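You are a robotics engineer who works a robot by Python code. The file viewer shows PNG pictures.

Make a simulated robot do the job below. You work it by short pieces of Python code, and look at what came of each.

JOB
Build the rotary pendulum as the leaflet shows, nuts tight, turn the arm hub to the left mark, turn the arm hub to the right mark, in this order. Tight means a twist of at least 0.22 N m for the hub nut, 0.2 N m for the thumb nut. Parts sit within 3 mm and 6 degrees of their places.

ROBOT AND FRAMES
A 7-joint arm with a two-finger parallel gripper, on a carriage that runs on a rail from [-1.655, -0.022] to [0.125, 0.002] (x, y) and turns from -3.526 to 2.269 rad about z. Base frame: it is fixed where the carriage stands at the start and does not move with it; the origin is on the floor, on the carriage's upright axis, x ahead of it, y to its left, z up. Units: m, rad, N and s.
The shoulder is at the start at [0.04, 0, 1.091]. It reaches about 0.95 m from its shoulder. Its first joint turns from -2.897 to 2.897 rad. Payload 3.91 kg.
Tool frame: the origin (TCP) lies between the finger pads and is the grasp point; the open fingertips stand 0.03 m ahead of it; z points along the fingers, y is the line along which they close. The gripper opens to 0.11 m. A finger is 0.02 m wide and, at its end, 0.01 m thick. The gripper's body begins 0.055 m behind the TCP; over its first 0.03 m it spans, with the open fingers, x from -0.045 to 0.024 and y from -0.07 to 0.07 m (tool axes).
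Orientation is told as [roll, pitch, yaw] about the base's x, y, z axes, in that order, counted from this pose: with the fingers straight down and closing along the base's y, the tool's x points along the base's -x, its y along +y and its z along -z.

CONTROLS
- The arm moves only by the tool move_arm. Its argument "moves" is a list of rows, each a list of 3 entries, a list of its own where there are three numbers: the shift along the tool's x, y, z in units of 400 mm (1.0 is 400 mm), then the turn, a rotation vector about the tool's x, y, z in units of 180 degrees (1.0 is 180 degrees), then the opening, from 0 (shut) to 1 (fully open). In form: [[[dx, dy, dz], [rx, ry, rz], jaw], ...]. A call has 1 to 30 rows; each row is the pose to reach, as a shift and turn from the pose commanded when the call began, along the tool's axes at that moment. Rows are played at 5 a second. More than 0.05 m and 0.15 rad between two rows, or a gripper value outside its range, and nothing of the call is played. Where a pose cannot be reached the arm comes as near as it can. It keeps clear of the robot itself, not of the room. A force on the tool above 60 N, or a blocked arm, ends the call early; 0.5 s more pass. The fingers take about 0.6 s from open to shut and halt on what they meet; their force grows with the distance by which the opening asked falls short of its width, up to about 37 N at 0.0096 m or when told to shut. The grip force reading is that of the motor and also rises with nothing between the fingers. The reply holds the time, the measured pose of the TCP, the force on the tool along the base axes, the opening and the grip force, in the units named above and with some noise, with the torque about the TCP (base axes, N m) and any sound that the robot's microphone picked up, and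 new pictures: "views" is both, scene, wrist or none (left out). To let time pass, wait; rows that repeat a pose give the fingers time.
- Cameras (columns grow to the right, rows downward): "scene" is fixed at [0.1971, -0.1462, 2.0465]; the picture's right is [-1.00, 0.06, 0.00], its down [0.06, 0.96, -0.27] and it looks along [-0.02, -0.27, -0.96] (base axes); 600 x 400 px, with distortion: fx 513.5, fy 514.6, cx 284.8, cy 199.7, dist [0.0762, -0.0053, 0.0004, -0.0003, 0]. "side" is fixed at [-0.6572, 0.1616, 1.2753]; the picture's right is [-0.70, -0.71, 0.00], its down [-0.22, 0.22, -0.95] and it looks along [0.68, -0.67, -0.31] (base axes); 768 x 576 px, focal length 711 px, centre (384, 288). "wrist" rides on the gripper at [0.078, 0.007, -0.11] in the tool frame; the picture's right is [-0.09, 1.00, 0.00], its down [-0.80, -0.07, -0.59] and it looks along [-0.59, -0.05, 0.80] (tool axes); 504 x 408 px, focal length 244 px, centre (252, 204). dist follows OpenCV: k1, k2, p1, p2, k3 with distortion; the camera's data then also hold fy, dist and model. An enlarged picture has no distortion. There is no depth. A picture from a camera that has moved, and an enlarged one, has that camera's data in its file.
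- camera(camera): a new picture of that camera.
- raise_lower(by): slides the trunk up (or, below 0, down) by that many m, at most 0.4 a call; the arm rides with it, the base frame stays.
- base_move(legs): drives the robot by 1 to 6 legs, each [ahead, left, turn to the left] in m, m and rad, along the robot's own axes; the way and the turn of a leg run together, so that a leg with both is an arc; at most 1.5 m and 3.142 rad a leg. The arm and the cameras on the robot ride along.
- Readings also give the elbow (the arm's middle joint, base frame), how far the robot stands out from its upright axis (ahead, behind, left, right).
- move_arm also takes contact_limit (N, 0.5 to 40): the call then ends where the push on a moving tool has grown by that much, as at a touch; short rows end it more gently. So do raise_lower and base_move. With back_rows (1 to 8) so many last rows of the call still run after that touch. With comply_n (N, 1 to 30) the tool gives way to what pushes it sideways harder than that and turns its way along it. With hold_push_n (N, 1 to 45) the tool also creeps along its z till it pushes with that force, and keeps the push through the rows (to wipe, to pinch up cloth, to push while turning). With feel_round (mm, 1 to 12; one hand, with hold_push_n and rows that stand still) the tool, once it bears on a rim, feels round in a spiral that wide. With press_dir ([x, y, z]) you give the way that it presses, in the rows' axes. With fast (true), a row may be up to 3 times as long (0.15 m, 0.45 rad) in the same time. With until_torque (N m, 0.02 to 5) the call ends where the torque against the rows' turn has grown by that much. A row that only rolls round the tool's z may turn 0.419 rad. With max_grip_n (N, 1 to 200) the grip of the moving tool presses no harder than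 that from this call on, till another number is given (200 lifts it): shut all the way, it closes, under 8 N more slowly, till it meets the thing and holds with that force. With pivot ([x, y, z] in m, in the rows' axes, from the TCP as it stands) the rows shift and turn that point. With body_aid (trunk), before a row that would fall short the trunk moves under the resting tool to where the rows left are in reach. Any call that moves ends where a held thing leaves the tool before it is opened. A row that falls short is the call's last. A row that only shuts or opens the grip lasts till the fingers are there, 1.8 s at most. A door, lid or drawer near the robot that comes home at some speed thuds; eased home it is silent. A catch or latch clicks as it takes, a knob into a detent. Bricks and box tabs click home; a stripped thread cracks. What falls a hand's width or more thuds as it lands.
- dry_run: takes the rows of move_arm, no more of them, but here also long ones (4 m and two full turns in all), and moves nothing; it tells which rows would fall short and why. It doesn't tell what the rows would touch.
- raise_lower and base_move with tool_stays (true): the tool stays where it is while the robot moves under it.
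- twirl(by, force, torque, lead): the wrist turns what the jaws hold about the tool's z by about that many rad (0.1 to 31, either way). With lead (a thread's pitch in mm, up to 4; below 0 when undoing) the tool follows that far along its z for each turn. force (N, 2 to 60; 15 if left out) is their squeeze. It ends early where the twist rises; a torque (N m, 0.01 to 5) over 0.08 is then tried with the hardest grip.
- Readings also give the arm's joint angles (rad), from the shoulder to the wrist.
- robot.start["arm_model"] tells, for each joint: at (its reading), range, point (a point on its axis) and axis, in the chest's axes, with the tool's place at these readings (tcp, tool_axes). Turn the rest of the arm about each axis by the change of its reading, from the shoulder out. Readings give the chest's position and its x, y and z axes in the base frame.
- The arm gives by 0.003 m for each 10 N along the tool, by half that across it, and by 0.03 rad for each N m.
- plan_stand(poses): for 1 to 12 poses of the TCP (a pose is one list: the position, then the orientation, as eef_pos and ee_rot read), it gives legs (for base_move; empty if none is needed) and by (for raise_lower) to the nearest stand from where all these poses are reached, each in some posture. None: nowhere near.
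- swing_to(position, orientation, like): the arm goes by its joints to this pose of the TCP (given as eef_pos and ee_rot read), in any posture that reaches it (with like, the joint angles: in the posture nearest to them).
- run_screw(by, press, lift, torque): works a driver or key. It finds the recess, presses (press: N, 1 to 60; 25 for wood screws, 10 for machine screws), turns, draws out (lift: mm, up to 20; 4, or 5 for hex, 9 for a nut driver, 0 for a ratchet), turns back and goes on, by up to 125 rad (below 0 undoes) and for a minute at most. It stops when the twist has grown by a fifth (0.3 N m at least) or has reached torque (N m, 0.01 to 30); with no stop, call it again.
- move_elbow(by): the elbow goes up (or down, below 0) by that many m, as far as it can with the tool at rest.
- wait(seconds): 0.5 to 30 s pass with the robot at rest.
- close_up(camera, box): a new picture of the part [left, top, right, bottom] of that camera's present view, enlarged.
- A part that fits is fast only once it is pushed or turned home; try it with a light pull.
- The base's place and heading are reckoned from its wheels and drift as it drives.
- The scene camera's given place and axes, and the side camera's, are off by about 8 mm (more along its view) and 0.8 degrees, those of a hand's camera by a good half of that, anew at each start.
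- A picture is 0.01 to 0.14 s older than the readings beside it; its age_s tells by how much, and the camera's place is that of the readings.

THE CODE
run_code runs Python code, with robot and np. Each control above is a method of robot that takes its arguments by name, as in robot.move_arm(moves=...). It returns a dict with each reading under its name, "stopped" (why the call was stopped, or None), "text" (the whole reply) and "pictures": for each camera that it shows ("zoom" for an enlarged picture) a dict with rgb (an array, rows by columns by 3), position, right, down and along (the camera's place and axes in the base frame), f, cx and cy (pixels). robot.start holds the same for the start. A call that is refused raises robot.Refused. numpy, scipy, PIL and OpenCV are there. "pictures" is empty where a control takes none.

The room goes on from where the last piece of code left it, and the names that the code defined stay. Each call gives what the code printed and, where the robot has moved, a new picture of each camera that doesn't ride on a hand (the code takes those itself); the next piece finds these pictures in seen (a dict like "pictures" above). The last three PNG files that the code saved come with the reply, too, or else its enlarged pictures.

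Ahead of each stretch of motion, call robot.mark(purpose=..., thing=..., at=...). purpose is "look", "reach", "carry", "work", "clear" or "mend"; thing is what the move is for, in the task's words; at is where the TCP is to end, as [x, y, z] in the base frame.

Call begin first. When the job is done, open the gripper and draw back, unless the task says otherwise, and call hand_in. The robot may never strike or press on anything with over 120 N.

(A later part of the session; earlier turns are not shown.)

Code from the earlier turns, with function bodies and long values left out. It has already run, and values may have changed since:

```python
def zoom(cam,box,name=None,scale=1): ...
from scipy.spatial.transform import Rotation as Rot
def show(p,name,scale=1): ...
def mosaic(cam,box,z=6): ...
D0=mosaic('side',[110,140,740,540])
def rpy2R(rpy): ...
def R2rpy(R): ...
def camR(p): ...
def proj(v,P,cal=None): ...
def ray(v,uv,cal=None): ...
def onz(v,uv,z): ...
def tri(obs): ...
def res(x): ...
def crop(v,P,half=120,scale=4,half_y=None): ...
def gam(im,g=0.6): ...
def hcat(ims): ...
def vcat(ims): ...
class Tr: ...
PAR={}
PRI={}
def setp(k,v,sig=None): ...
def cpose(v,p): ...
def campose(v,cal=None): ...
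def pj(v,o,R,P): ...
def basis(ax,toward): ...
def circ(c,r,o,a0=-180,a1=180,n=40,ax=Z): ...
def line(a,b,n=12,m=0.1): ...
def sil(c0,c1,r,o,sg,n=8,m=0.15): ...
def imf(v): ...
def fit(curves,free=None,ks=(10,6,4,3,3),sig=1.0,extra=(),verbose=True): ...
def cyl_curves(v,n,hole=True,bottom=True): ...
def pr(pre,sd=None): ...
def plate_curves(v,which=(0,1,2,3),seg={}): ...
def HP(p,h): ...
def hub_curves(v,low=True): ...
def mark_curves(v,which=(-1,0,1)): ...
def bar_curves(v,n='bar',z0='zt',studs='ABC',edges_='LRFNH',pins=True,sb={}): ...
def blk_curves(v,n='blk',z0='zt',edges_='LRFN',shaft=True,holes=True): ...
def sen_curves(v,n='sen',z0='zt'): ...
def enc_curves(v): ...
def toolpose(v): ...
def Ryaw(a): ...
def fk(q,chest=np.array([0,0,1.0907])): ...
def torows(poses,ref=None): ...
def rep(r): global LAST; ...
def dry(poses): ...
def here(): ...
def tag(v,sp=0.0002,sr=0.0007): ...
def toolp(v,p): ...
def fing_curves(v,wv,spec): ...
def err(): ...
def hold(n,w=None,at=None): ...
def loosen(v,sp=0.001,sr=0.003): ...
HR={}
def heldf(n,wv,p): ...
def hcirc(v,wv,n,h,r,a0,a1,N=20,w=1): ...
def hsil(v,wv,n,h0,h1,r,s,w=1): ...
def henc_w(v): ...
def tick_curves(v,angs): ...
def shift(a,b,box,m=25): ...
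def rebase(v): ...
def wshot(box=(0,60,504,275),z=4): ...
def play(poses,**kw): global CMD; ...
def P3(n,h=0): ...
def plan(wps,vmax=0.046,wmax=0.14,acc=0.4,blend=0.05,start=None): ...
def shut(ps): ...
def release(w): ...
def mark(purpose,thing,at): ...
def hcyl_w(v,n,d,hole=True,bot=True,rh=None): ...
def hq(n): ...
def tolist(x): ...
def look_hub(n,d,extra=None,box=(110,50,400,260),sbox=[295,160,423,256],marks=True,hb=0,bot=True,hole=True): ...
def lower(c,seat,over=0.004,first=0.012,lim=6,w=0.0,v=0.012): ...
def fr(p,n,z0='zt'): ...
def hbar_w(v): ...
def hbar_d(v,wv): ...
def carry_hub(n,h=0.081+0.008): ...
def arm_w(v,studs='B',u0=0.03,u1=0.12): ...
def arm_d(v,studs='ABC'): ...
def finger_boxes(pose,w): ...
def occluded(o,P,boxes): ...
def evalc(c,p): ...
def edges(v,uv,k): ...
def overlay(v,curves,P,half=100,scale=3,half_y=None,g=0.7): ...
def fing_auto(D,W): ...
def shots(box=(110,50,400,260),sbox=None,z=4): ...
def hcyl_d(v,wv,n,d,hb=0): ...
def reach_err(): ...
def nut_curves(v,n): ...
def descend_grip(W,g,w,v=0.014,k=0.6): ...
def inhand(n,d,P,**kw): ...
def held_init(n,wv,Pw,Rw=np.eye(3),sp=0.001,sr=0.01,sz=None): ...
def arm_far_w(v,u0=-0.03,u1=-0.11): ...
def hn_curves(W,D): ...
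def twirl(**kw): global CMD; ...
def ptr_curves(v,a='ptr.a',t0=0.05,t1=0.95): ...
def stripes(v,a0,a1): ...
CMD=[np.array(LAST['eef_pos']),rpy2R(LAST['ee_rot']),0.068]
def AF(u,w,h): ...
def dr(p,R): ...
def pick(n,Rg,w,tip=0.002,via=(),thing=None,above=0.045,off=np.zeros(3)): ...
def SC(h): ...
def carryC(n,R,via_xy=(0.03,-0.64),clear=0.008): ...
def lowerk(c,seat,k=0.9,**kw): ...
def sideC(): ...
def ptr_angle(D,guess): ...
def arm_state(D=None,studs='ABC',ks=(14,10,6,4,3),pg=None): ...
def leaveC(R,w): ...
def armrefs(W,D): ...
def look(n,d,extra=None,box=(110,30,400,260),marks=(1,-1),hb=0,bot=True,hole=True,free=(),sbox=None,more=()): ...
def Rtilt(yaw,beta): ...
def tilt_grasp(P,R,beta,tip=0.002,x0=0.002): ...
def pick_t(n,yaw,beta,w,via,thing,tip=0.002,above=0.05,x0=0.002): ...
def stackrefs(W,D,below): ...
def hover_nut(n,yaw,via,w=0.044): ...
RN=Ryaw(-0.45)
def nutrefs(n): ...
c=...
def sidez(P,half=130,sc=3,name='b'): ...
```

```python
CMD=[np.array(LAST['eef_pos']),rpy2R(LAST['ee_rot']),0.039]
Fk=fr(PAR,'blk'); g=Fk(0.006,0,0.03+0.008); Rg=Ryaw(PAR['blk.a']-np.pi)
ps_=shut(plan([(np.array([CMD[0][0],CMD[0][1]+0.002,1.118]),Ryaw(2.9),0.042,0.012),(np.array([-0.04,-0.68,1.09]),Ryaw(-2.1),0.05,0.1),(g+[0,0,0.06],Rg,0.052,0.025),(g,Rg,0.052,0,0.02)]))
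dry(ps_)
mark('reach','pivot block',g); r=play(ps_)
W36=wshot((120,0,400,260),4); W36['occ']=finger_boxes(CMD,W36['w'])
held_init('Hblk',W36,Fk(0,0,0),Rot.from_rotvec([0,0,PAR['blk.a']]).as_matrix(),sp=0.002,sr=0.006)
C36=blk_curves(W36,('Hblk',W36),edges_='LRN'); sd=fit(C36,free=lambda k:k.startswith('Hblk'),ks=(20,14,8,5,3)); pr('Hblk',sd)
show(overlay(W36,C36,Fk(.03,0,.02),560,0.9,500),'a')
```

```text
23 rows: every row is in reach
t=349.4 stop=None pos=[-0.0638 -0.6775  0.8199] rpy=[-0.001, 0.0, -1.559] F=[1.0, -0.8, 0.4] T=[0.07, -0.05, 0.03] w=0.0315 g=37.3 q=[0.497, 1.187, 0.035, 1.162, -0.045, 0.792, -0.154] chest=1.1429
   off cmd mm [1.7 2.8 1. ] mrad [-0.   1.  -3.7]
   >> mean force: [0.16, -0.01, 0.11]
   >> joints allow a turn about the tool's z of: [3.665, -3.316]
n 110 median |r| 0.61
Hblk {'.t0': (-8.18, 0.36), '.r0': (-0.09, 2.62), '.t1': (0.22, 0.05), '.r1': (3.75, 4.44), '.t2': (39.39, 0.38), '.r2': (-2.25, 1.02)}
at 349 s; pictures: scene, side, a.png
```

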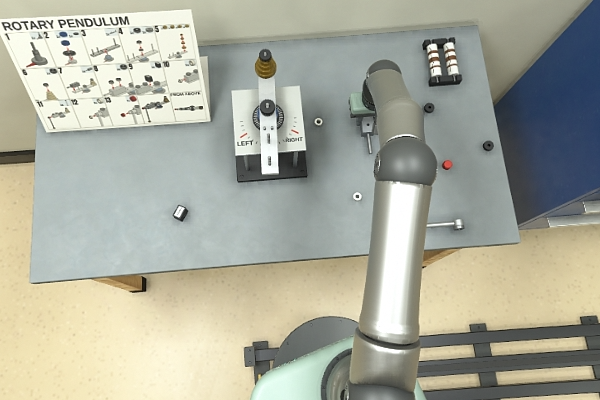

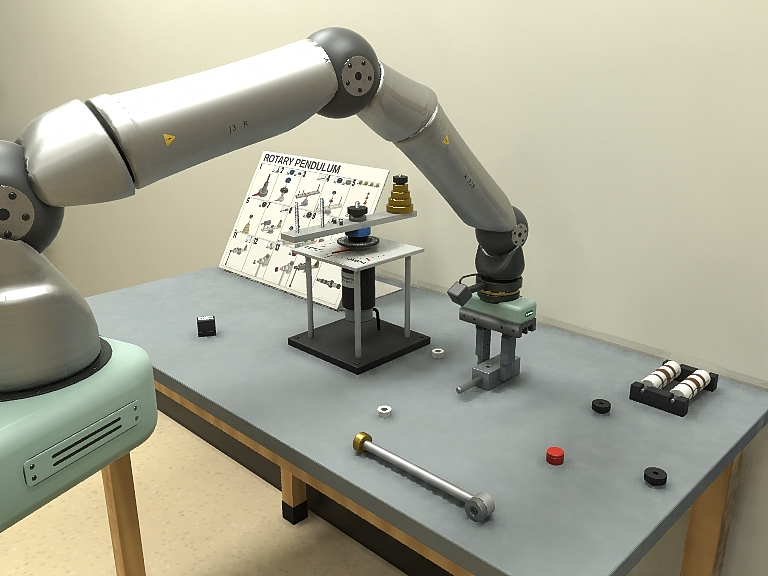

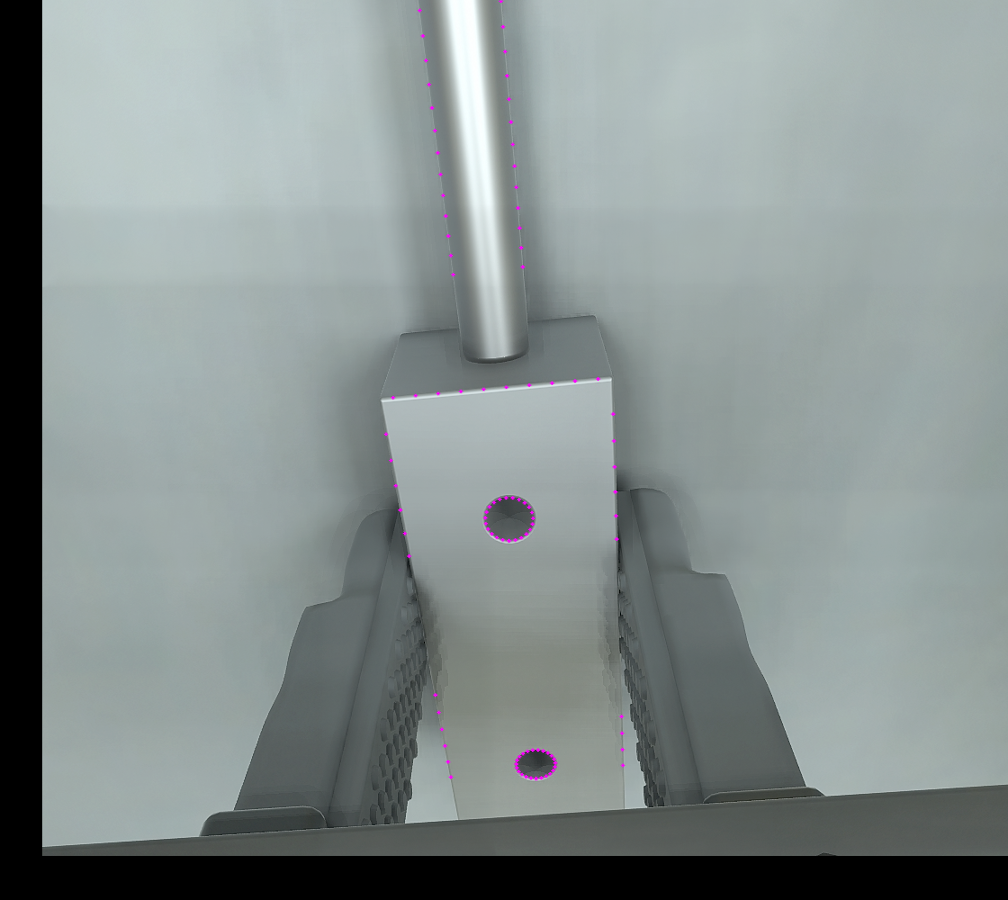

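```python
CMD[0]=CMD[0]+[0.001,0.0015,0.0007]
def Rz(a): return Rot.from_rotvec([0,0,a]).as_matrix()
def tool_for(n,P,Rw):
    Rp=Rot.from_rotvec([PAR[f'{n}.r{i}'] for i in range(3)]).as_matrix()@HR[n]; Rt=Rw@Rp.T; return np.asarray(P)-Rt@hq(n),Rt
uK=(PAR['B.uA']+PAR['B.uB'])/2
tgt,Rk=tool_for('Hblk',AF(uK,0,PAR['B.hA']+0.008),Rz(PAR['arm.a']))
ps_=plan([(CMD[0]+[0,0.004,0.07],CMD[1],0,0.04,0.03),(np.array([0.0,-0.58,tgt[2]+0.02]),Rk,0,0.1),(tgt+[-0.004,0,0.02],Rk,0,0.018),(tgt,Rk,0,0,0.01)],acc=0.35)
dry(ps_); mark('carry','pivot block',tgt-[0,0,0.055]); r=play(ps_)
def shot_fit(box,sbox,sp=0.001):
    W,D=shots(box,sbox); loosen(W,0.0015,0.004); e=reach_err()+[0.0003,0,0.0006]
    for i in range(3): PAR[f"{W['id']}e{i+3}"]=e[i]; PRI[f"{W['id']}e{i+3}"]=(e[i],sp)
    return W,D
W37,D37=shot_fit((60,0,450,260),[235,135,430,260])
def hblk_d(D,W):
    n=('Hblk',W); cs=blk_curves(D,n,edges_='LN',holes=False); Ff=lambda p:fr(p,n)
    cs.append((D,lambda p,o:line(Ff(p)(-p['K.l2'],p['K.hw'],0),Ff(p)(p['K.l1'],p['K.hw'],0),24,.04)))
    cs.append((D,lambda p,o:line(Ff(p)(p['K.l1'],p['K.hw'],0),Ff(p)(p['K.l1'],-p['K.hw'],0),10)))
    cs.append((D,lambda p,o:line(Ff(p)(-p['K.l2'],p['K.hw'],0),Ff(p)(-p['K.l2'],p['K.hw'],p['K.h']),10)))
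    return cs
C37=blk_curves(W37,('Hblk',W37),edges_='LRN')+hblk_d(D37,W37)+fing_auto(D37,W37)+arm_d(D37,'AB')+mark_curves(W37,(1,-1))+[(W37,lambda p,o,s=s:line(fr(p,'arm','arm.z')(.11,s*p['B.hw'],p['B.t']),fr(p,'arm','arm.z')(.143,s*p['B.hw'],p['B.t']),12,0)) for s in (1,-1)]+[(W37,lambda p,o:line(fr(p,'arm','arm.z')(p['B.l1'],p['B.hw'],p['B.t']),fr(p,'arm','arm.z')(p['B.l1'],-p['B.hw'],p['B.t']),16))]
sd=fit(C37,free=lambda k:k.startswith((W37['id'],'arm.a')),ks=(10,7)); sd=fit(C37,free=lambda k:k.startswith((W37['id'],'arm.a','arm.z','Hblk')),ks=(6,4,3,3)); pr('Hblk',sd); pr(W37['id']); pr('arm.')
c,R=heldf('Hblk',W37,PAR); print((c-AF(uK,0,PAR['B.hA']))*1e3,R[:,2],np.arctan2(R[1,0],R[0,0])-PAR['arm.a'])
show(overlay(W37,C37,(780,520),780,0.9,520),'a'); show(overlay(D37,C37,c+[0,0,-.02],480,1.5,340),'b')
```

```text
17 rows: every row is in reach
t=353.2 stop=None pos=[ 0.1948 -0.518   1.0998] rpy=[-0.003, -0.005, -1.59] F=[-0.5, 0.0, -2.0] T=[0.02, -0.01, -0.02] w=0.0315 g=37.4 q=[0.115, 0.41, 0.138, 1.763, -0.073, 0.97, 0.386] chest=1.1414
   off cmd mm [-1.2  1.3 -1.1] mrad [-1.2  2.9  6.2]
   >> joints allow a turn about the tool's z of: [3.491, -4.189]
n 501 median |r| 0.56
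n 492 median |r| 0.43
Hblk {'.t0': (-8.43, 0.17), '.r0': (-0.47, 2.49), '.t1': (0.21, 0.05), '.r1': (0.36, 2.27), '.t2': (39.57, 0.21), '.r2': (-2.42, 0.94)}
V33_ {'e0': -0.38, 'e1': 3.1, 'e2': 2.78, 'e3': -1.08, 'e4': 0.57, 'e5': -0.74}
arm. {'x': 193.68, 'y': -627.52, 'a': 1547.9, 'z': 996.22}
[-1.2832  0.2402  6.968 ] [0.0028 0.0038 1.    ] 0.002682797639104839
at 353 s; pictures: scene, side, a.png, b.png
```

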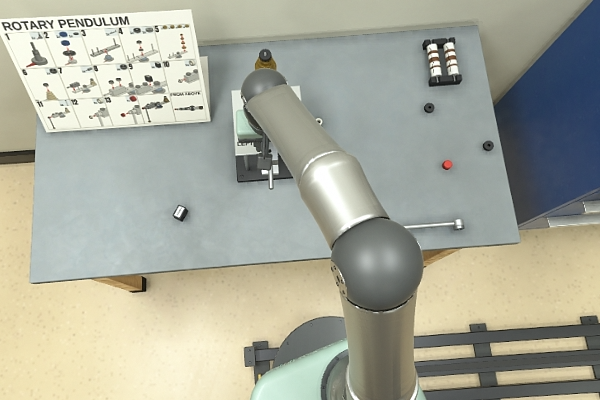

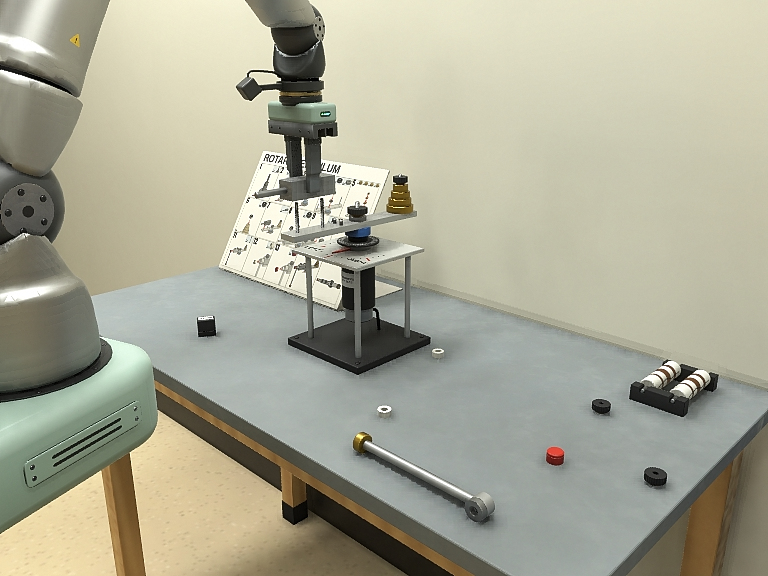

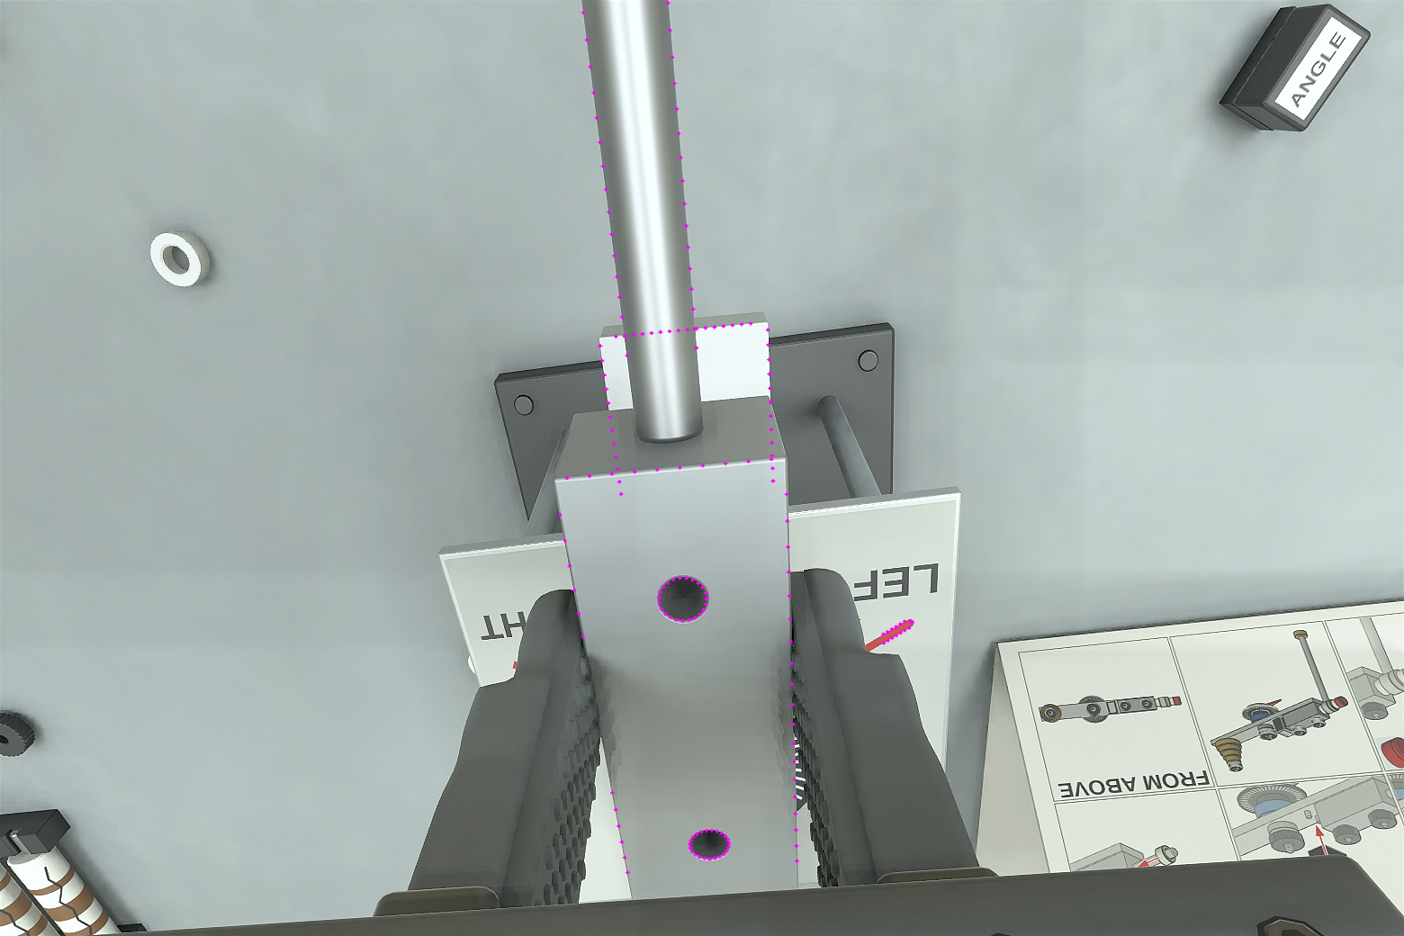

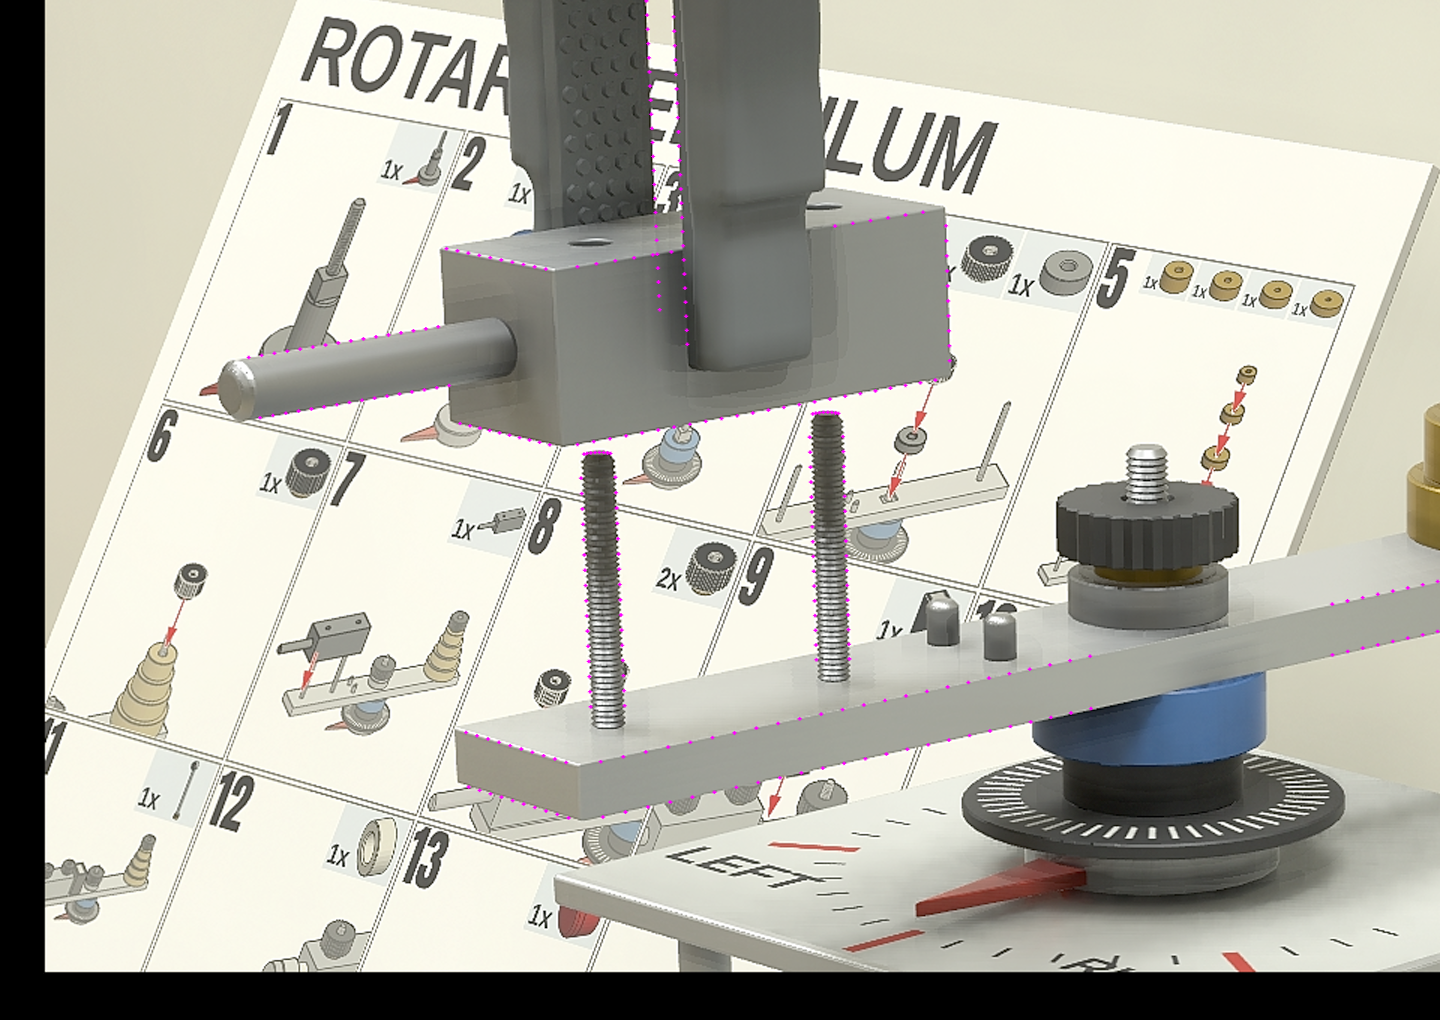

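```python
r=lowerk(c,AF(uK,0,0.010),k=0.8,first=0.005,lim=8,v=0.008)
D38=sidez(AF(uK,0,0.03),half=200,sc=2)
```

```text
t=356.3 stop=stopped in row 8: the force on the tool changed by as much as was asked; the commanded pose now lies on the row's line, as far along as the tool got pos=[ 0.197  -0.52    1.0468] rpy=[-0.002, 0.004, -1.598] F=[-2.6, 1.2, -1.6] T=[0.13, -0.02, -0.07] w=0.0315 g=36.7 q=[0.103, 0.492, 0.127, 1.805, -0.084, 0.853, 0.401] chest=1.1413
   off cmd mm [-0.  -0.5 -1. ] mrad [ 7.8  1.7 -1.8]
   >> joints allow a turn about the tool's z of: [3.491, -4.189]
   >> stopped in row 8: the force on the tool changed by as much as was asked; the commanded pose now lies on the row's line, as far along as the tool got
short of seat by mm 1.41
at 356 s; pictures: scene, side, b.png
```

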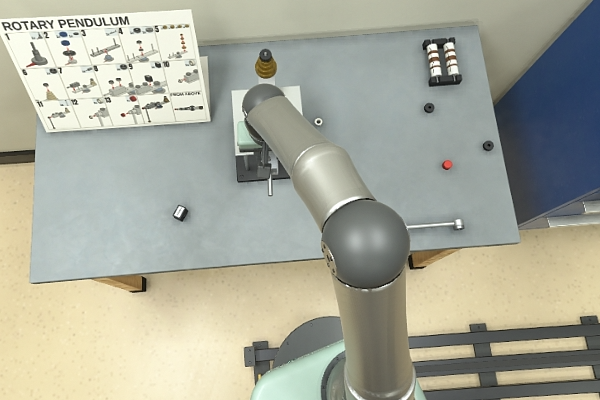

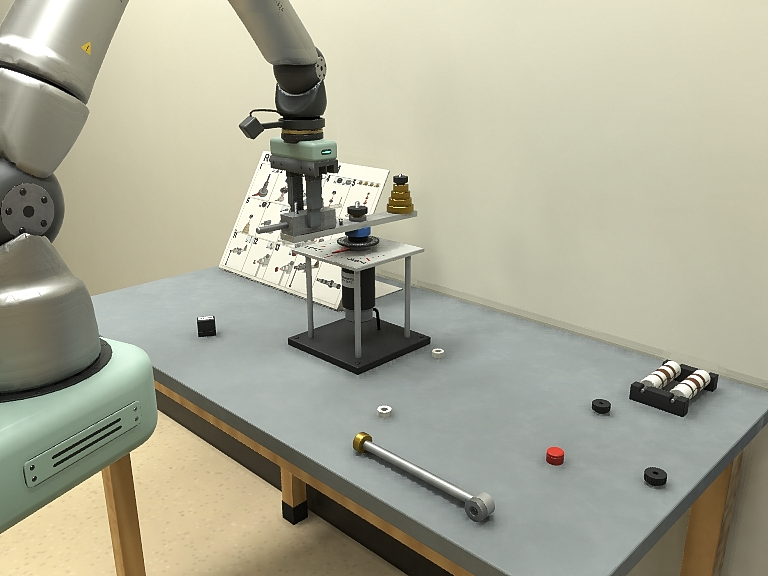

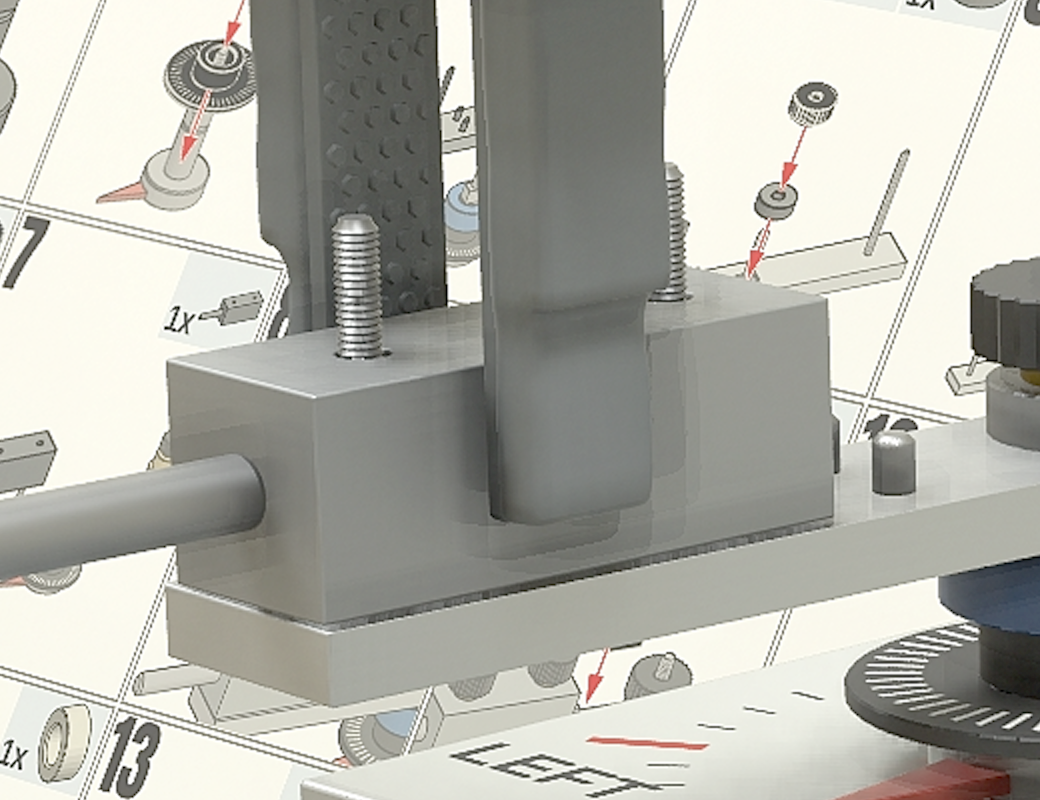

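```python
release(0.046)
def leave(z,w,R=None,bl=0.012): return [(np.array([CMD[0][0],CMD[0][1],z]),CMD[1] if R is None else R,w,bl)]
W39=hover_nut('n2',-1.3,leave(1.098,0.046)+[(np.array([-0.12,-0.64,1.06]),Ryaw(-1.4),0.044,0.12)])
```

```text
t=356.9 stop=None pos=[ 0.198  -0.5204  1.0458] rpy=[-0.005, -0.007, -1.599] F=[-0.2, -0.8, -0.3] T=[0.0, 0.01, -0.01] w=0.0467 g=0.1 q=[0.099, 0.49, 0.126, 1.806, -0.087, 0.845, 0.407] chest=1.1414
   off cmd mm [ 1.  -0.9 -2. ] mrad [-3.1  5.  -2.8]
   >> mean force: [-1.04, 1.22, -0.38]
   >> joints allow a turn about the tool's z of: [3.491, -4.189]
19 every row is in reach
t=361.1 stop=None pos=[-0.2348 -0.7058  0.8304] rpy=[-0.004, 0.002, -1.302] F=[0.1, 0.1, 0.9] T=[0.04, -0.01, -0.01] w=0.044 g=0.1 q=[0.724, 1.44, 0.075, 0.569, -0.087, 1.134, -0.635] chest=1.1414
   off cmd mm [-1.9 -0.  -4.5] mrad [ 0.9  4.4 -2. ]
   >> joints allow a turn about the tool's z of: [3.84, -2.443]
n 134 median |r| 0.71
V34_ {'e0': (-1.87, 2.55), 'e1': (0.14, 2.1), 'e2': (1.47, 2.64), 'e3': (-0.55, 0.37), 'e4': (-0.05, 0.43), 'e5': (-2.77, 0.24)}
[-0.4501 -0.2288 -2.6284]
at 361 s; pictures: scene, side, a.png
```

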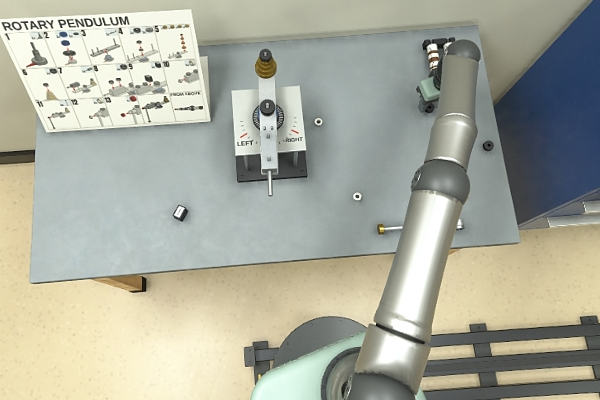

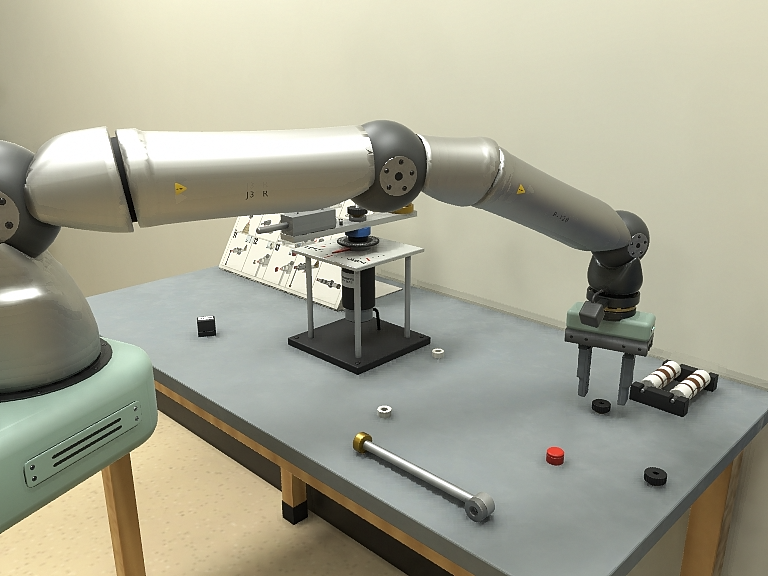

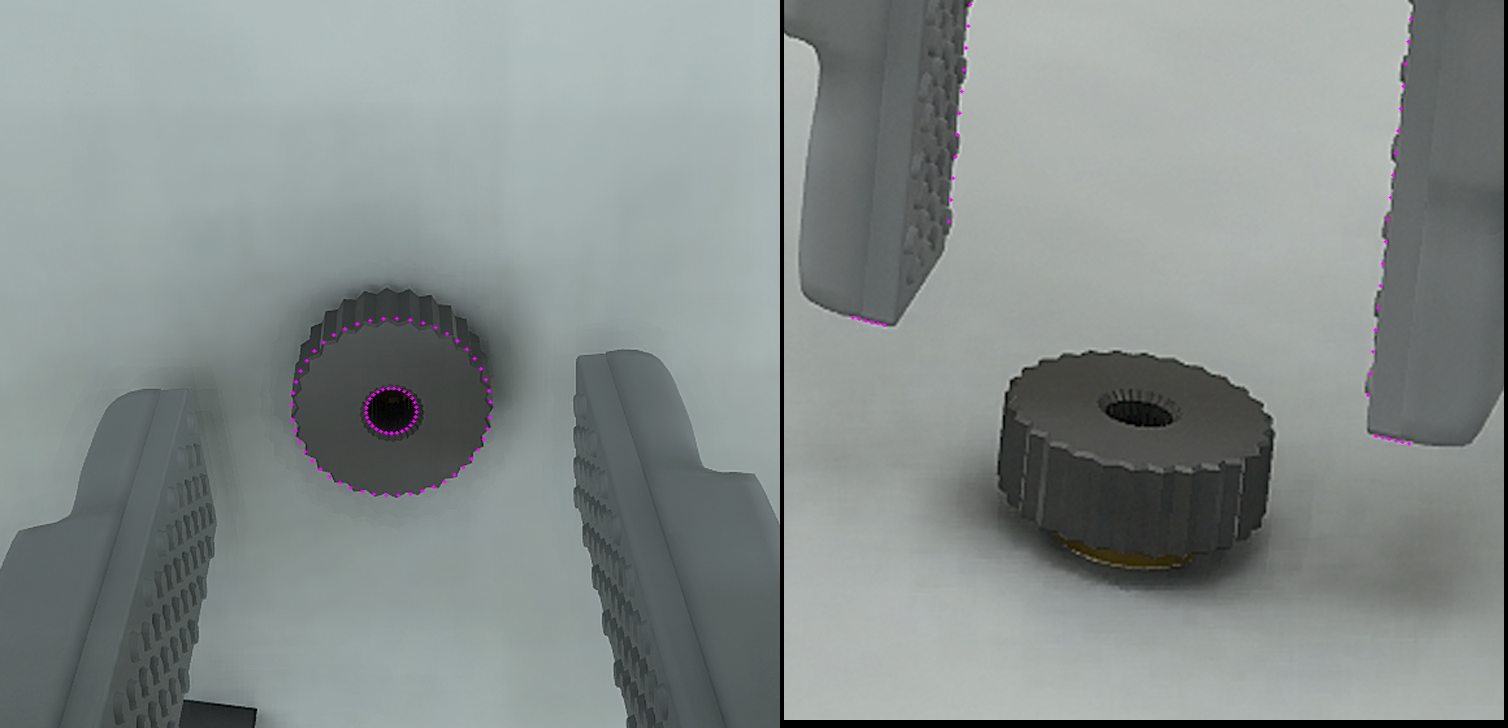

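```python
r=descend_grip(W39,P3('n2',0.0343),0.040,k=0.9)
W40,C40=inhand('Hn2','n',P3('n2'),bot=False)
def carry_to(n,P,R,via_xy,lift=0.06):
    tgt=np.asarray(P)-R@hq(n)
    ps=plan([(CMD[0]+[0.003,0.008,lift],CMD[1],0,0.04),(np.array([via_xy[0],via_xy[1],tgt[2]+0.018]),R,0,0.1),(tgt+[-0.004,0.0,0.02],R,0,0.018),(tgt,R,0,0,0.01)])
    t=robot.dry_run(moves=torows(ps))['text']; print(len(ps),t); assert t=='every row is in reach'
    return play(ps)
mark('carry','thumb nut',AF(PAR['B.uB'],0,0.044)-RN@hq('Hn2'))
r=carry_to('Hn2',AF(PAR['B.uB'],0,PAR['B.hA']+0.007),RN,(-0.06,-0.60))
# the block as it sits on the arm
q_=AF(uK,0,0.010); setp('kb.x',q_[0],.0005); setp('kb.y',q_[1],.0005); setp('kb.a',PAR['arm.a'],.01); setp('kb.z',q_[2],.0003)
def kb_d(D):
    cs=blk_curves(D,'kb','kb.z',edges_='LN',holes=False); Ff=lambda p:fr(p,'kb','kb.z')
    cs.append((D,lambda p,o:line(Ff(p)(-p['K.l2'],p['K.hw'],0.002),Ff(p)(-p['K.l2'],p['K.hw'],p['K.h']),10)))
    cs.append((D,lambda p,o:line(Ff(p)(p['K.l1'],-p['K.hw'],0.02),Ff(p)(p['K.l1'],-p['K.hw'],p['K.h']),6)))
    return cs
def blockrefs(n,studs='AB'):
    def f(W,D):
        cs=arm_d(D,'')+bar_curves(D,'arm','arm.z',studs=studs,edges_='',pins=False,sb={'A':0.042,'B':0.042})+kb_d(D)
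        cs+=[hcirc(D,W,n,0,'n.rb',-85,85,24,1.5)]
        cs+=blk_curves(W,'kb','kb.z',edges_='LNF',holes=False,shaft=True)
        return cs
    return f
W41,D41,C41,c,R=look('Hn2','n',extra=blockrefs('Hn2'),box=(60,0,470,260),sbox=[235,150,430,260],free=('arm.a','kb.'),marks=(1,),hb=0.0045,bot=False); pr('arm.'); pr('kb.'); print((c-AF(PAR['B.uB'],0,PAR['B.hA']))*1e3)
```

```text
t=362.6 stop=None pos=[-0.2336 -0.7061  0.8147] rpy=[-0.006, 0.002, -1.302] F=[0.7, -0.9, -0.5] T=[0.01, 0.01, -0.02] w=0.0246 g=37.6 q=[0.723, 1.482, 0.073, 0.531, -0.087, 1.129, -0.635] chest=1.1414
   off cmd mm [-1.1 -0.5 -2.8] mrad [ 0.3  6.3 -2. ]
   >> mean force: [0.43, -0.15, -0.5]
   >> joints allow a turn about the tool's z of: [3.84, -2.443]
n 80 median |r| 1.29
Hn2 {'.t0': (-0.38, 0.6), '.r0': (-0.71, 5.22), '.t1': (0.22, 0.05), '.r1': (-0.12, 5.63), '.t2': (36.09, 0.96), '.r2': (0.0, 5.75)}
19 every row is in reach
t=366.9 stop=None pos=[ 0.1941 -0.5533  1.0928] rpy=[0.001, 0.002, -0.451] F=[0.2, -0.5, -0.1] T=[-0.02, -0.02, 0.01] w=0.0246 g=36.9 q=[0.305, 0.522, 0.377, 1.641, -0.216, 1.023, -0.668] chest=1.1419
   off cmd mm [-0.9 -0.7 -4. ] mrad [ 1.8  1.4 -1. ]
   >> joints allow a turn about the tool's z of: [4.538, -2.967]
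n 590 median |r| 0.69
n 578 median |r| 0.52
Hn2 {'.t0': (0.73, 0.27), '.r0': (-1.67, 4.94), '.t1': (0.21, 0.05), '.r1': (-0.87, 5.37), '.t2': (34.45, 0.39), '.r2': (-0.0, 5.75)}
V36_ {'e0': 0.01, 'e1': -2.42, 'e2': 0.93, 'e3': -1.34, 'e4': -0.7, 'e5': -2.99}
part at [ 0.1934 -0.5528  1.0595] axis [-0.0039 -0.0011  1.    ] tool-cmd [-1.0354 -0.6341 -2.829 ]
arm. {'x': 193.68, 'y': -627.52, 'a': 1543.22, 'z': 996.22}
kb. {'x': 196.42, 'y': -528.28, 'a': 1548.04, 'z': 1006.3}
[-2.3024 -0.1469  5.8165]
at 367 s; pictures: scene, side, b.png, a.png
```

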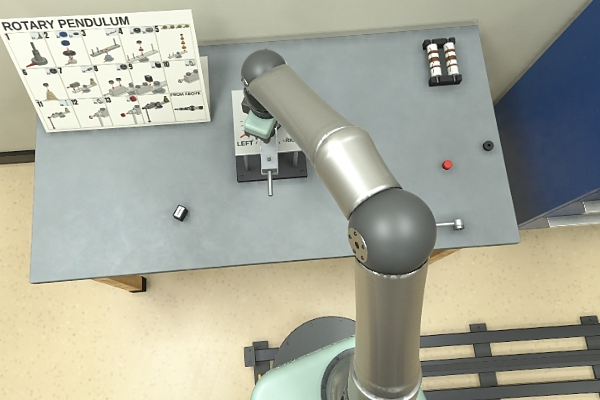

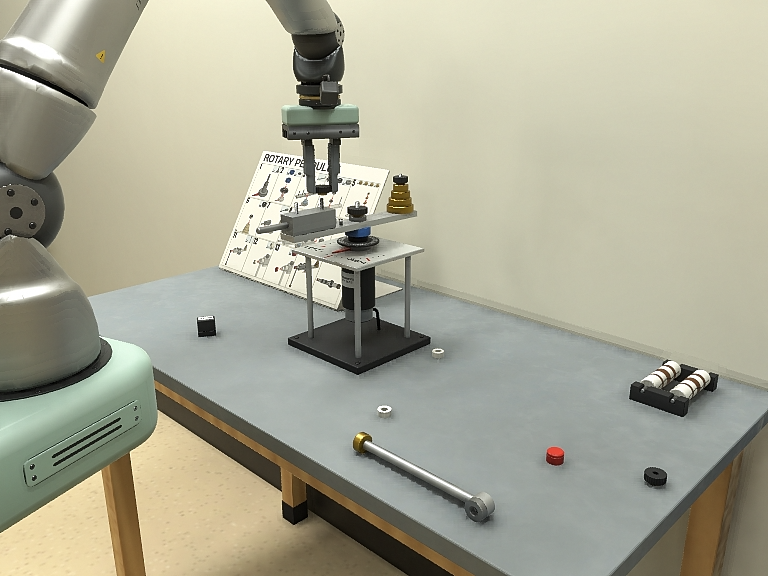

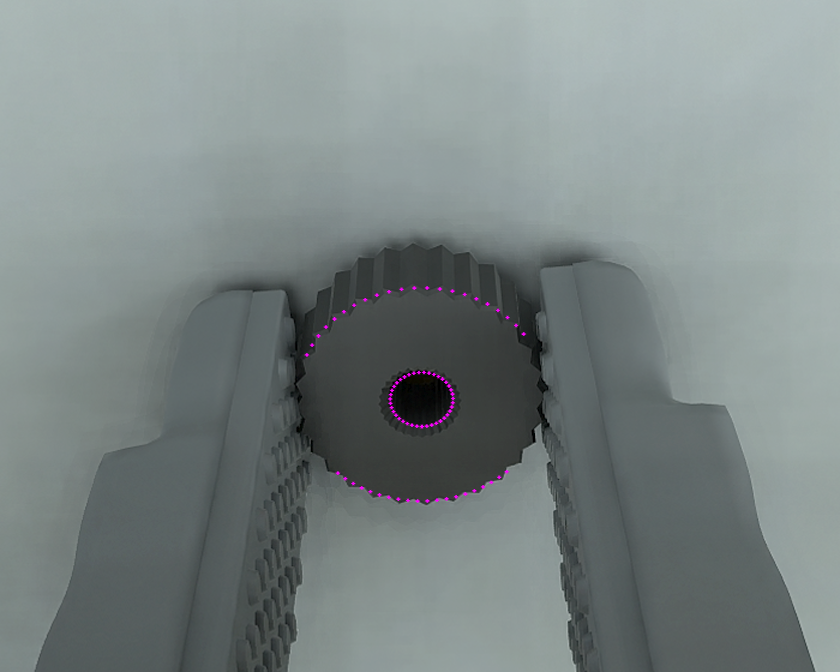

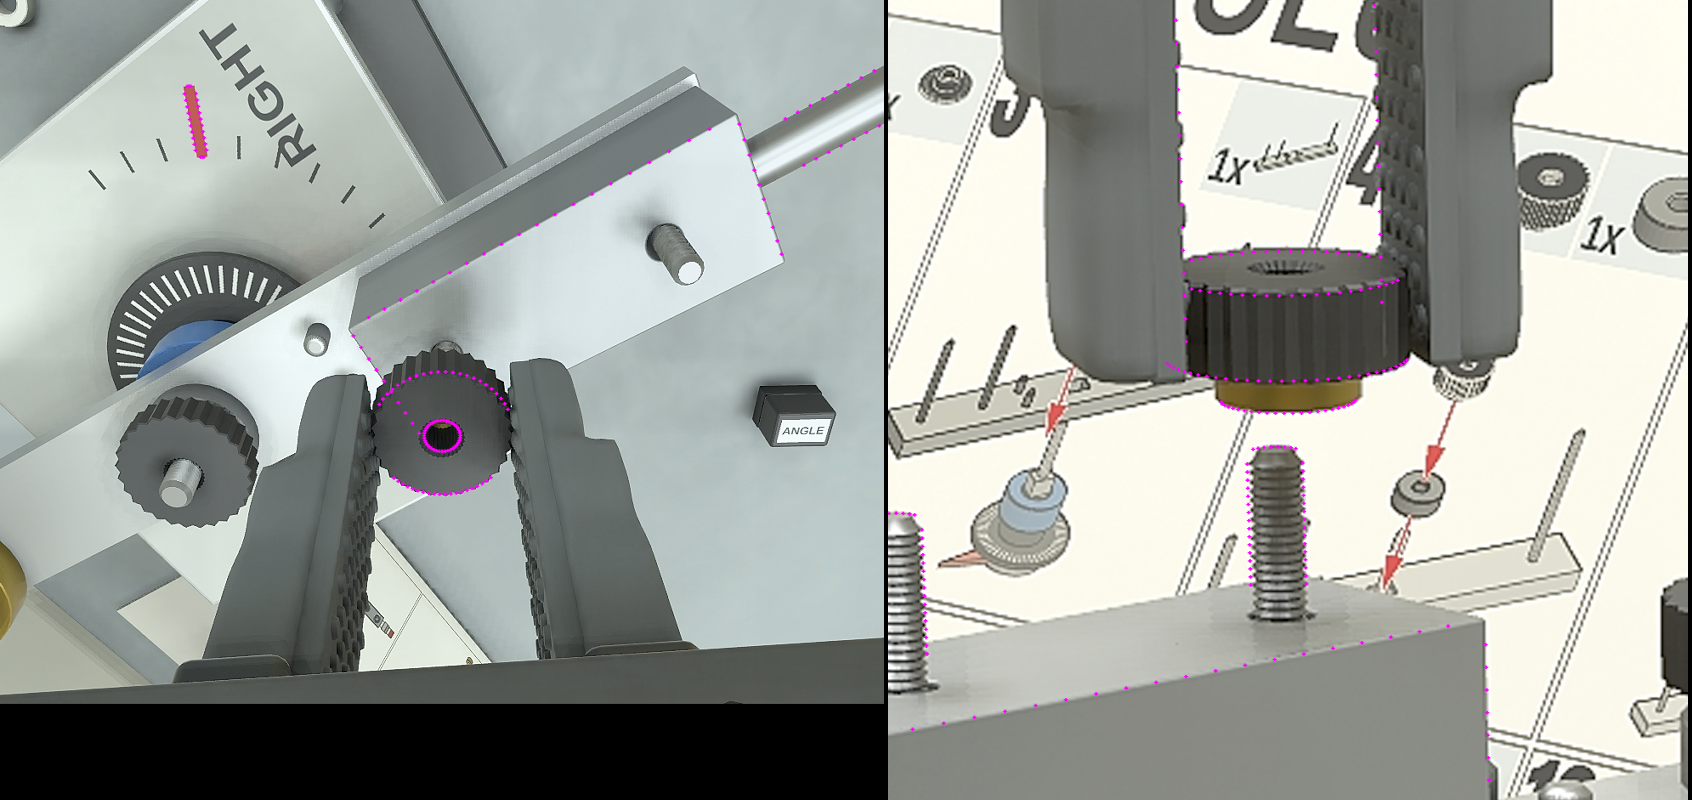

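```python
CMD[0]=CMD[0]+[-0.0005,0,-0.0025]
r=lowerk(c,AF(PAR['B.uB'],0,0.040),k=0.95,first=0.004,lim=4,v=0.004,over=0.001)
D42=sidez(AF(PAR['B.uB'],0,0.048))
```

```text
t=368.9 stop=stopped in row 7: the force on the tool changed by as much as was asked; the commanded pose now lies on the row's line, as far along as the tool got pos=[ 0.196  -0.5532  1.0729] rpy=[0.001, 0.003, -0.451] F=[0.6, -0.3, 0.0] T=[0.0, 0.07, -0.03] w=0.0246 g=37.2 q=[0.295, 0.546, 0.368, 1.662, -0.229, 0.979, -0.654] chest=1.1419
   off cmd mm [-0.6 -0.7 -1.5] mrad [ 2.2  2.3 -1. ]
   >> joints allow a turn about the tool's z of: [4.538, -2.967]
   >> stopped in row 7: the force on the tool changed by as much as was asked; the commanded pose now lies on the row's line, as far along as the tool got
short of seat by mm 3.36
at 369 s; pictures: scene, side, b.png
```

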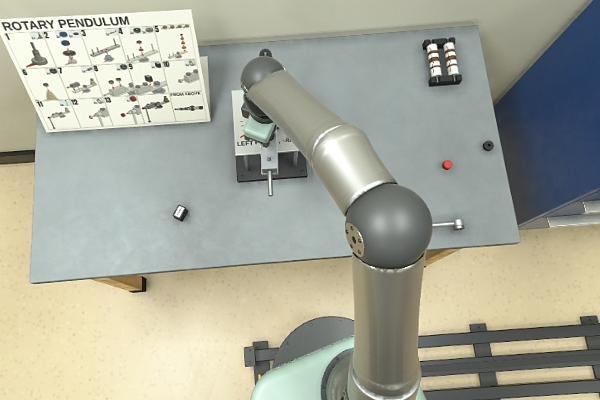

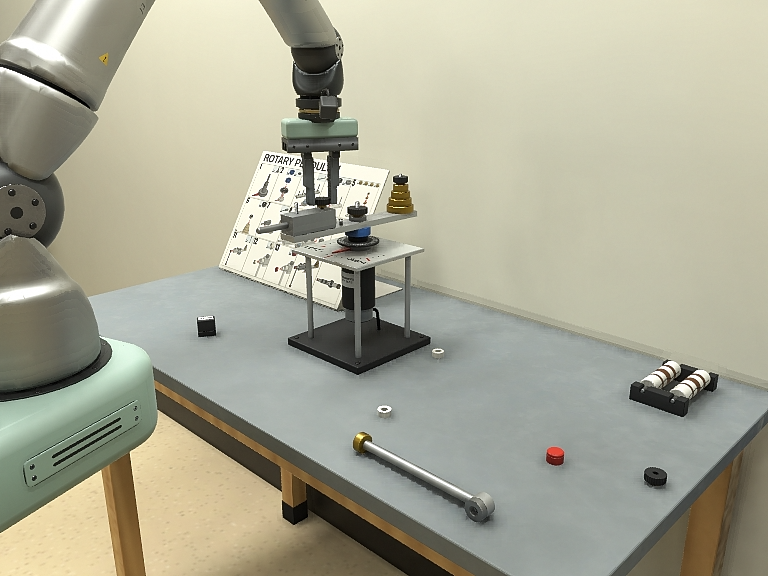

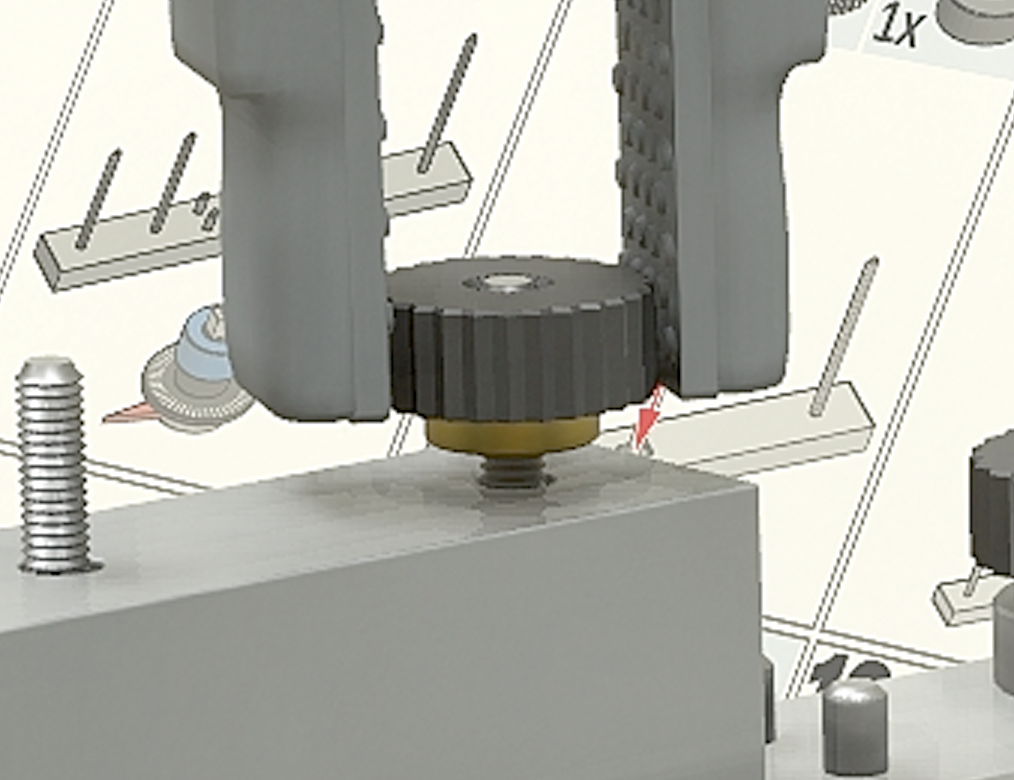

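```python
mark('work','thumb nut',CMD[0]-[0,0,.004])
r=twirl(by=31,force=15,torque=0.28,lead=1.0)
D42=sidez(AF(PAR['B.uB'],0,0.048))
```

```text
t=434.9 stop=None pos=[ 0.1941 -0.5529  1.0716] rpy=[-0.012, -0.015, 1.638] F=[0.1, 1.5, -1.6] T=[0.0, -0.01, 0.02] w=0.0386 g=0.0 q=[-0.483, 0.635, -0.73, 1.66, 0.49, 1.051, 2.979] chest=1.1419
   off cmd mm [-2.5 -0.4 -1.5] mrad [ 15.8 -11.   -0.1]
   >> mean force: [0.05, 0.01, 0.04]
   >> fingers rolled: 23.038
   >> strokes: 8
sank 1.2999999999998568
at 435 s; pictures: scene, side, b.png
```

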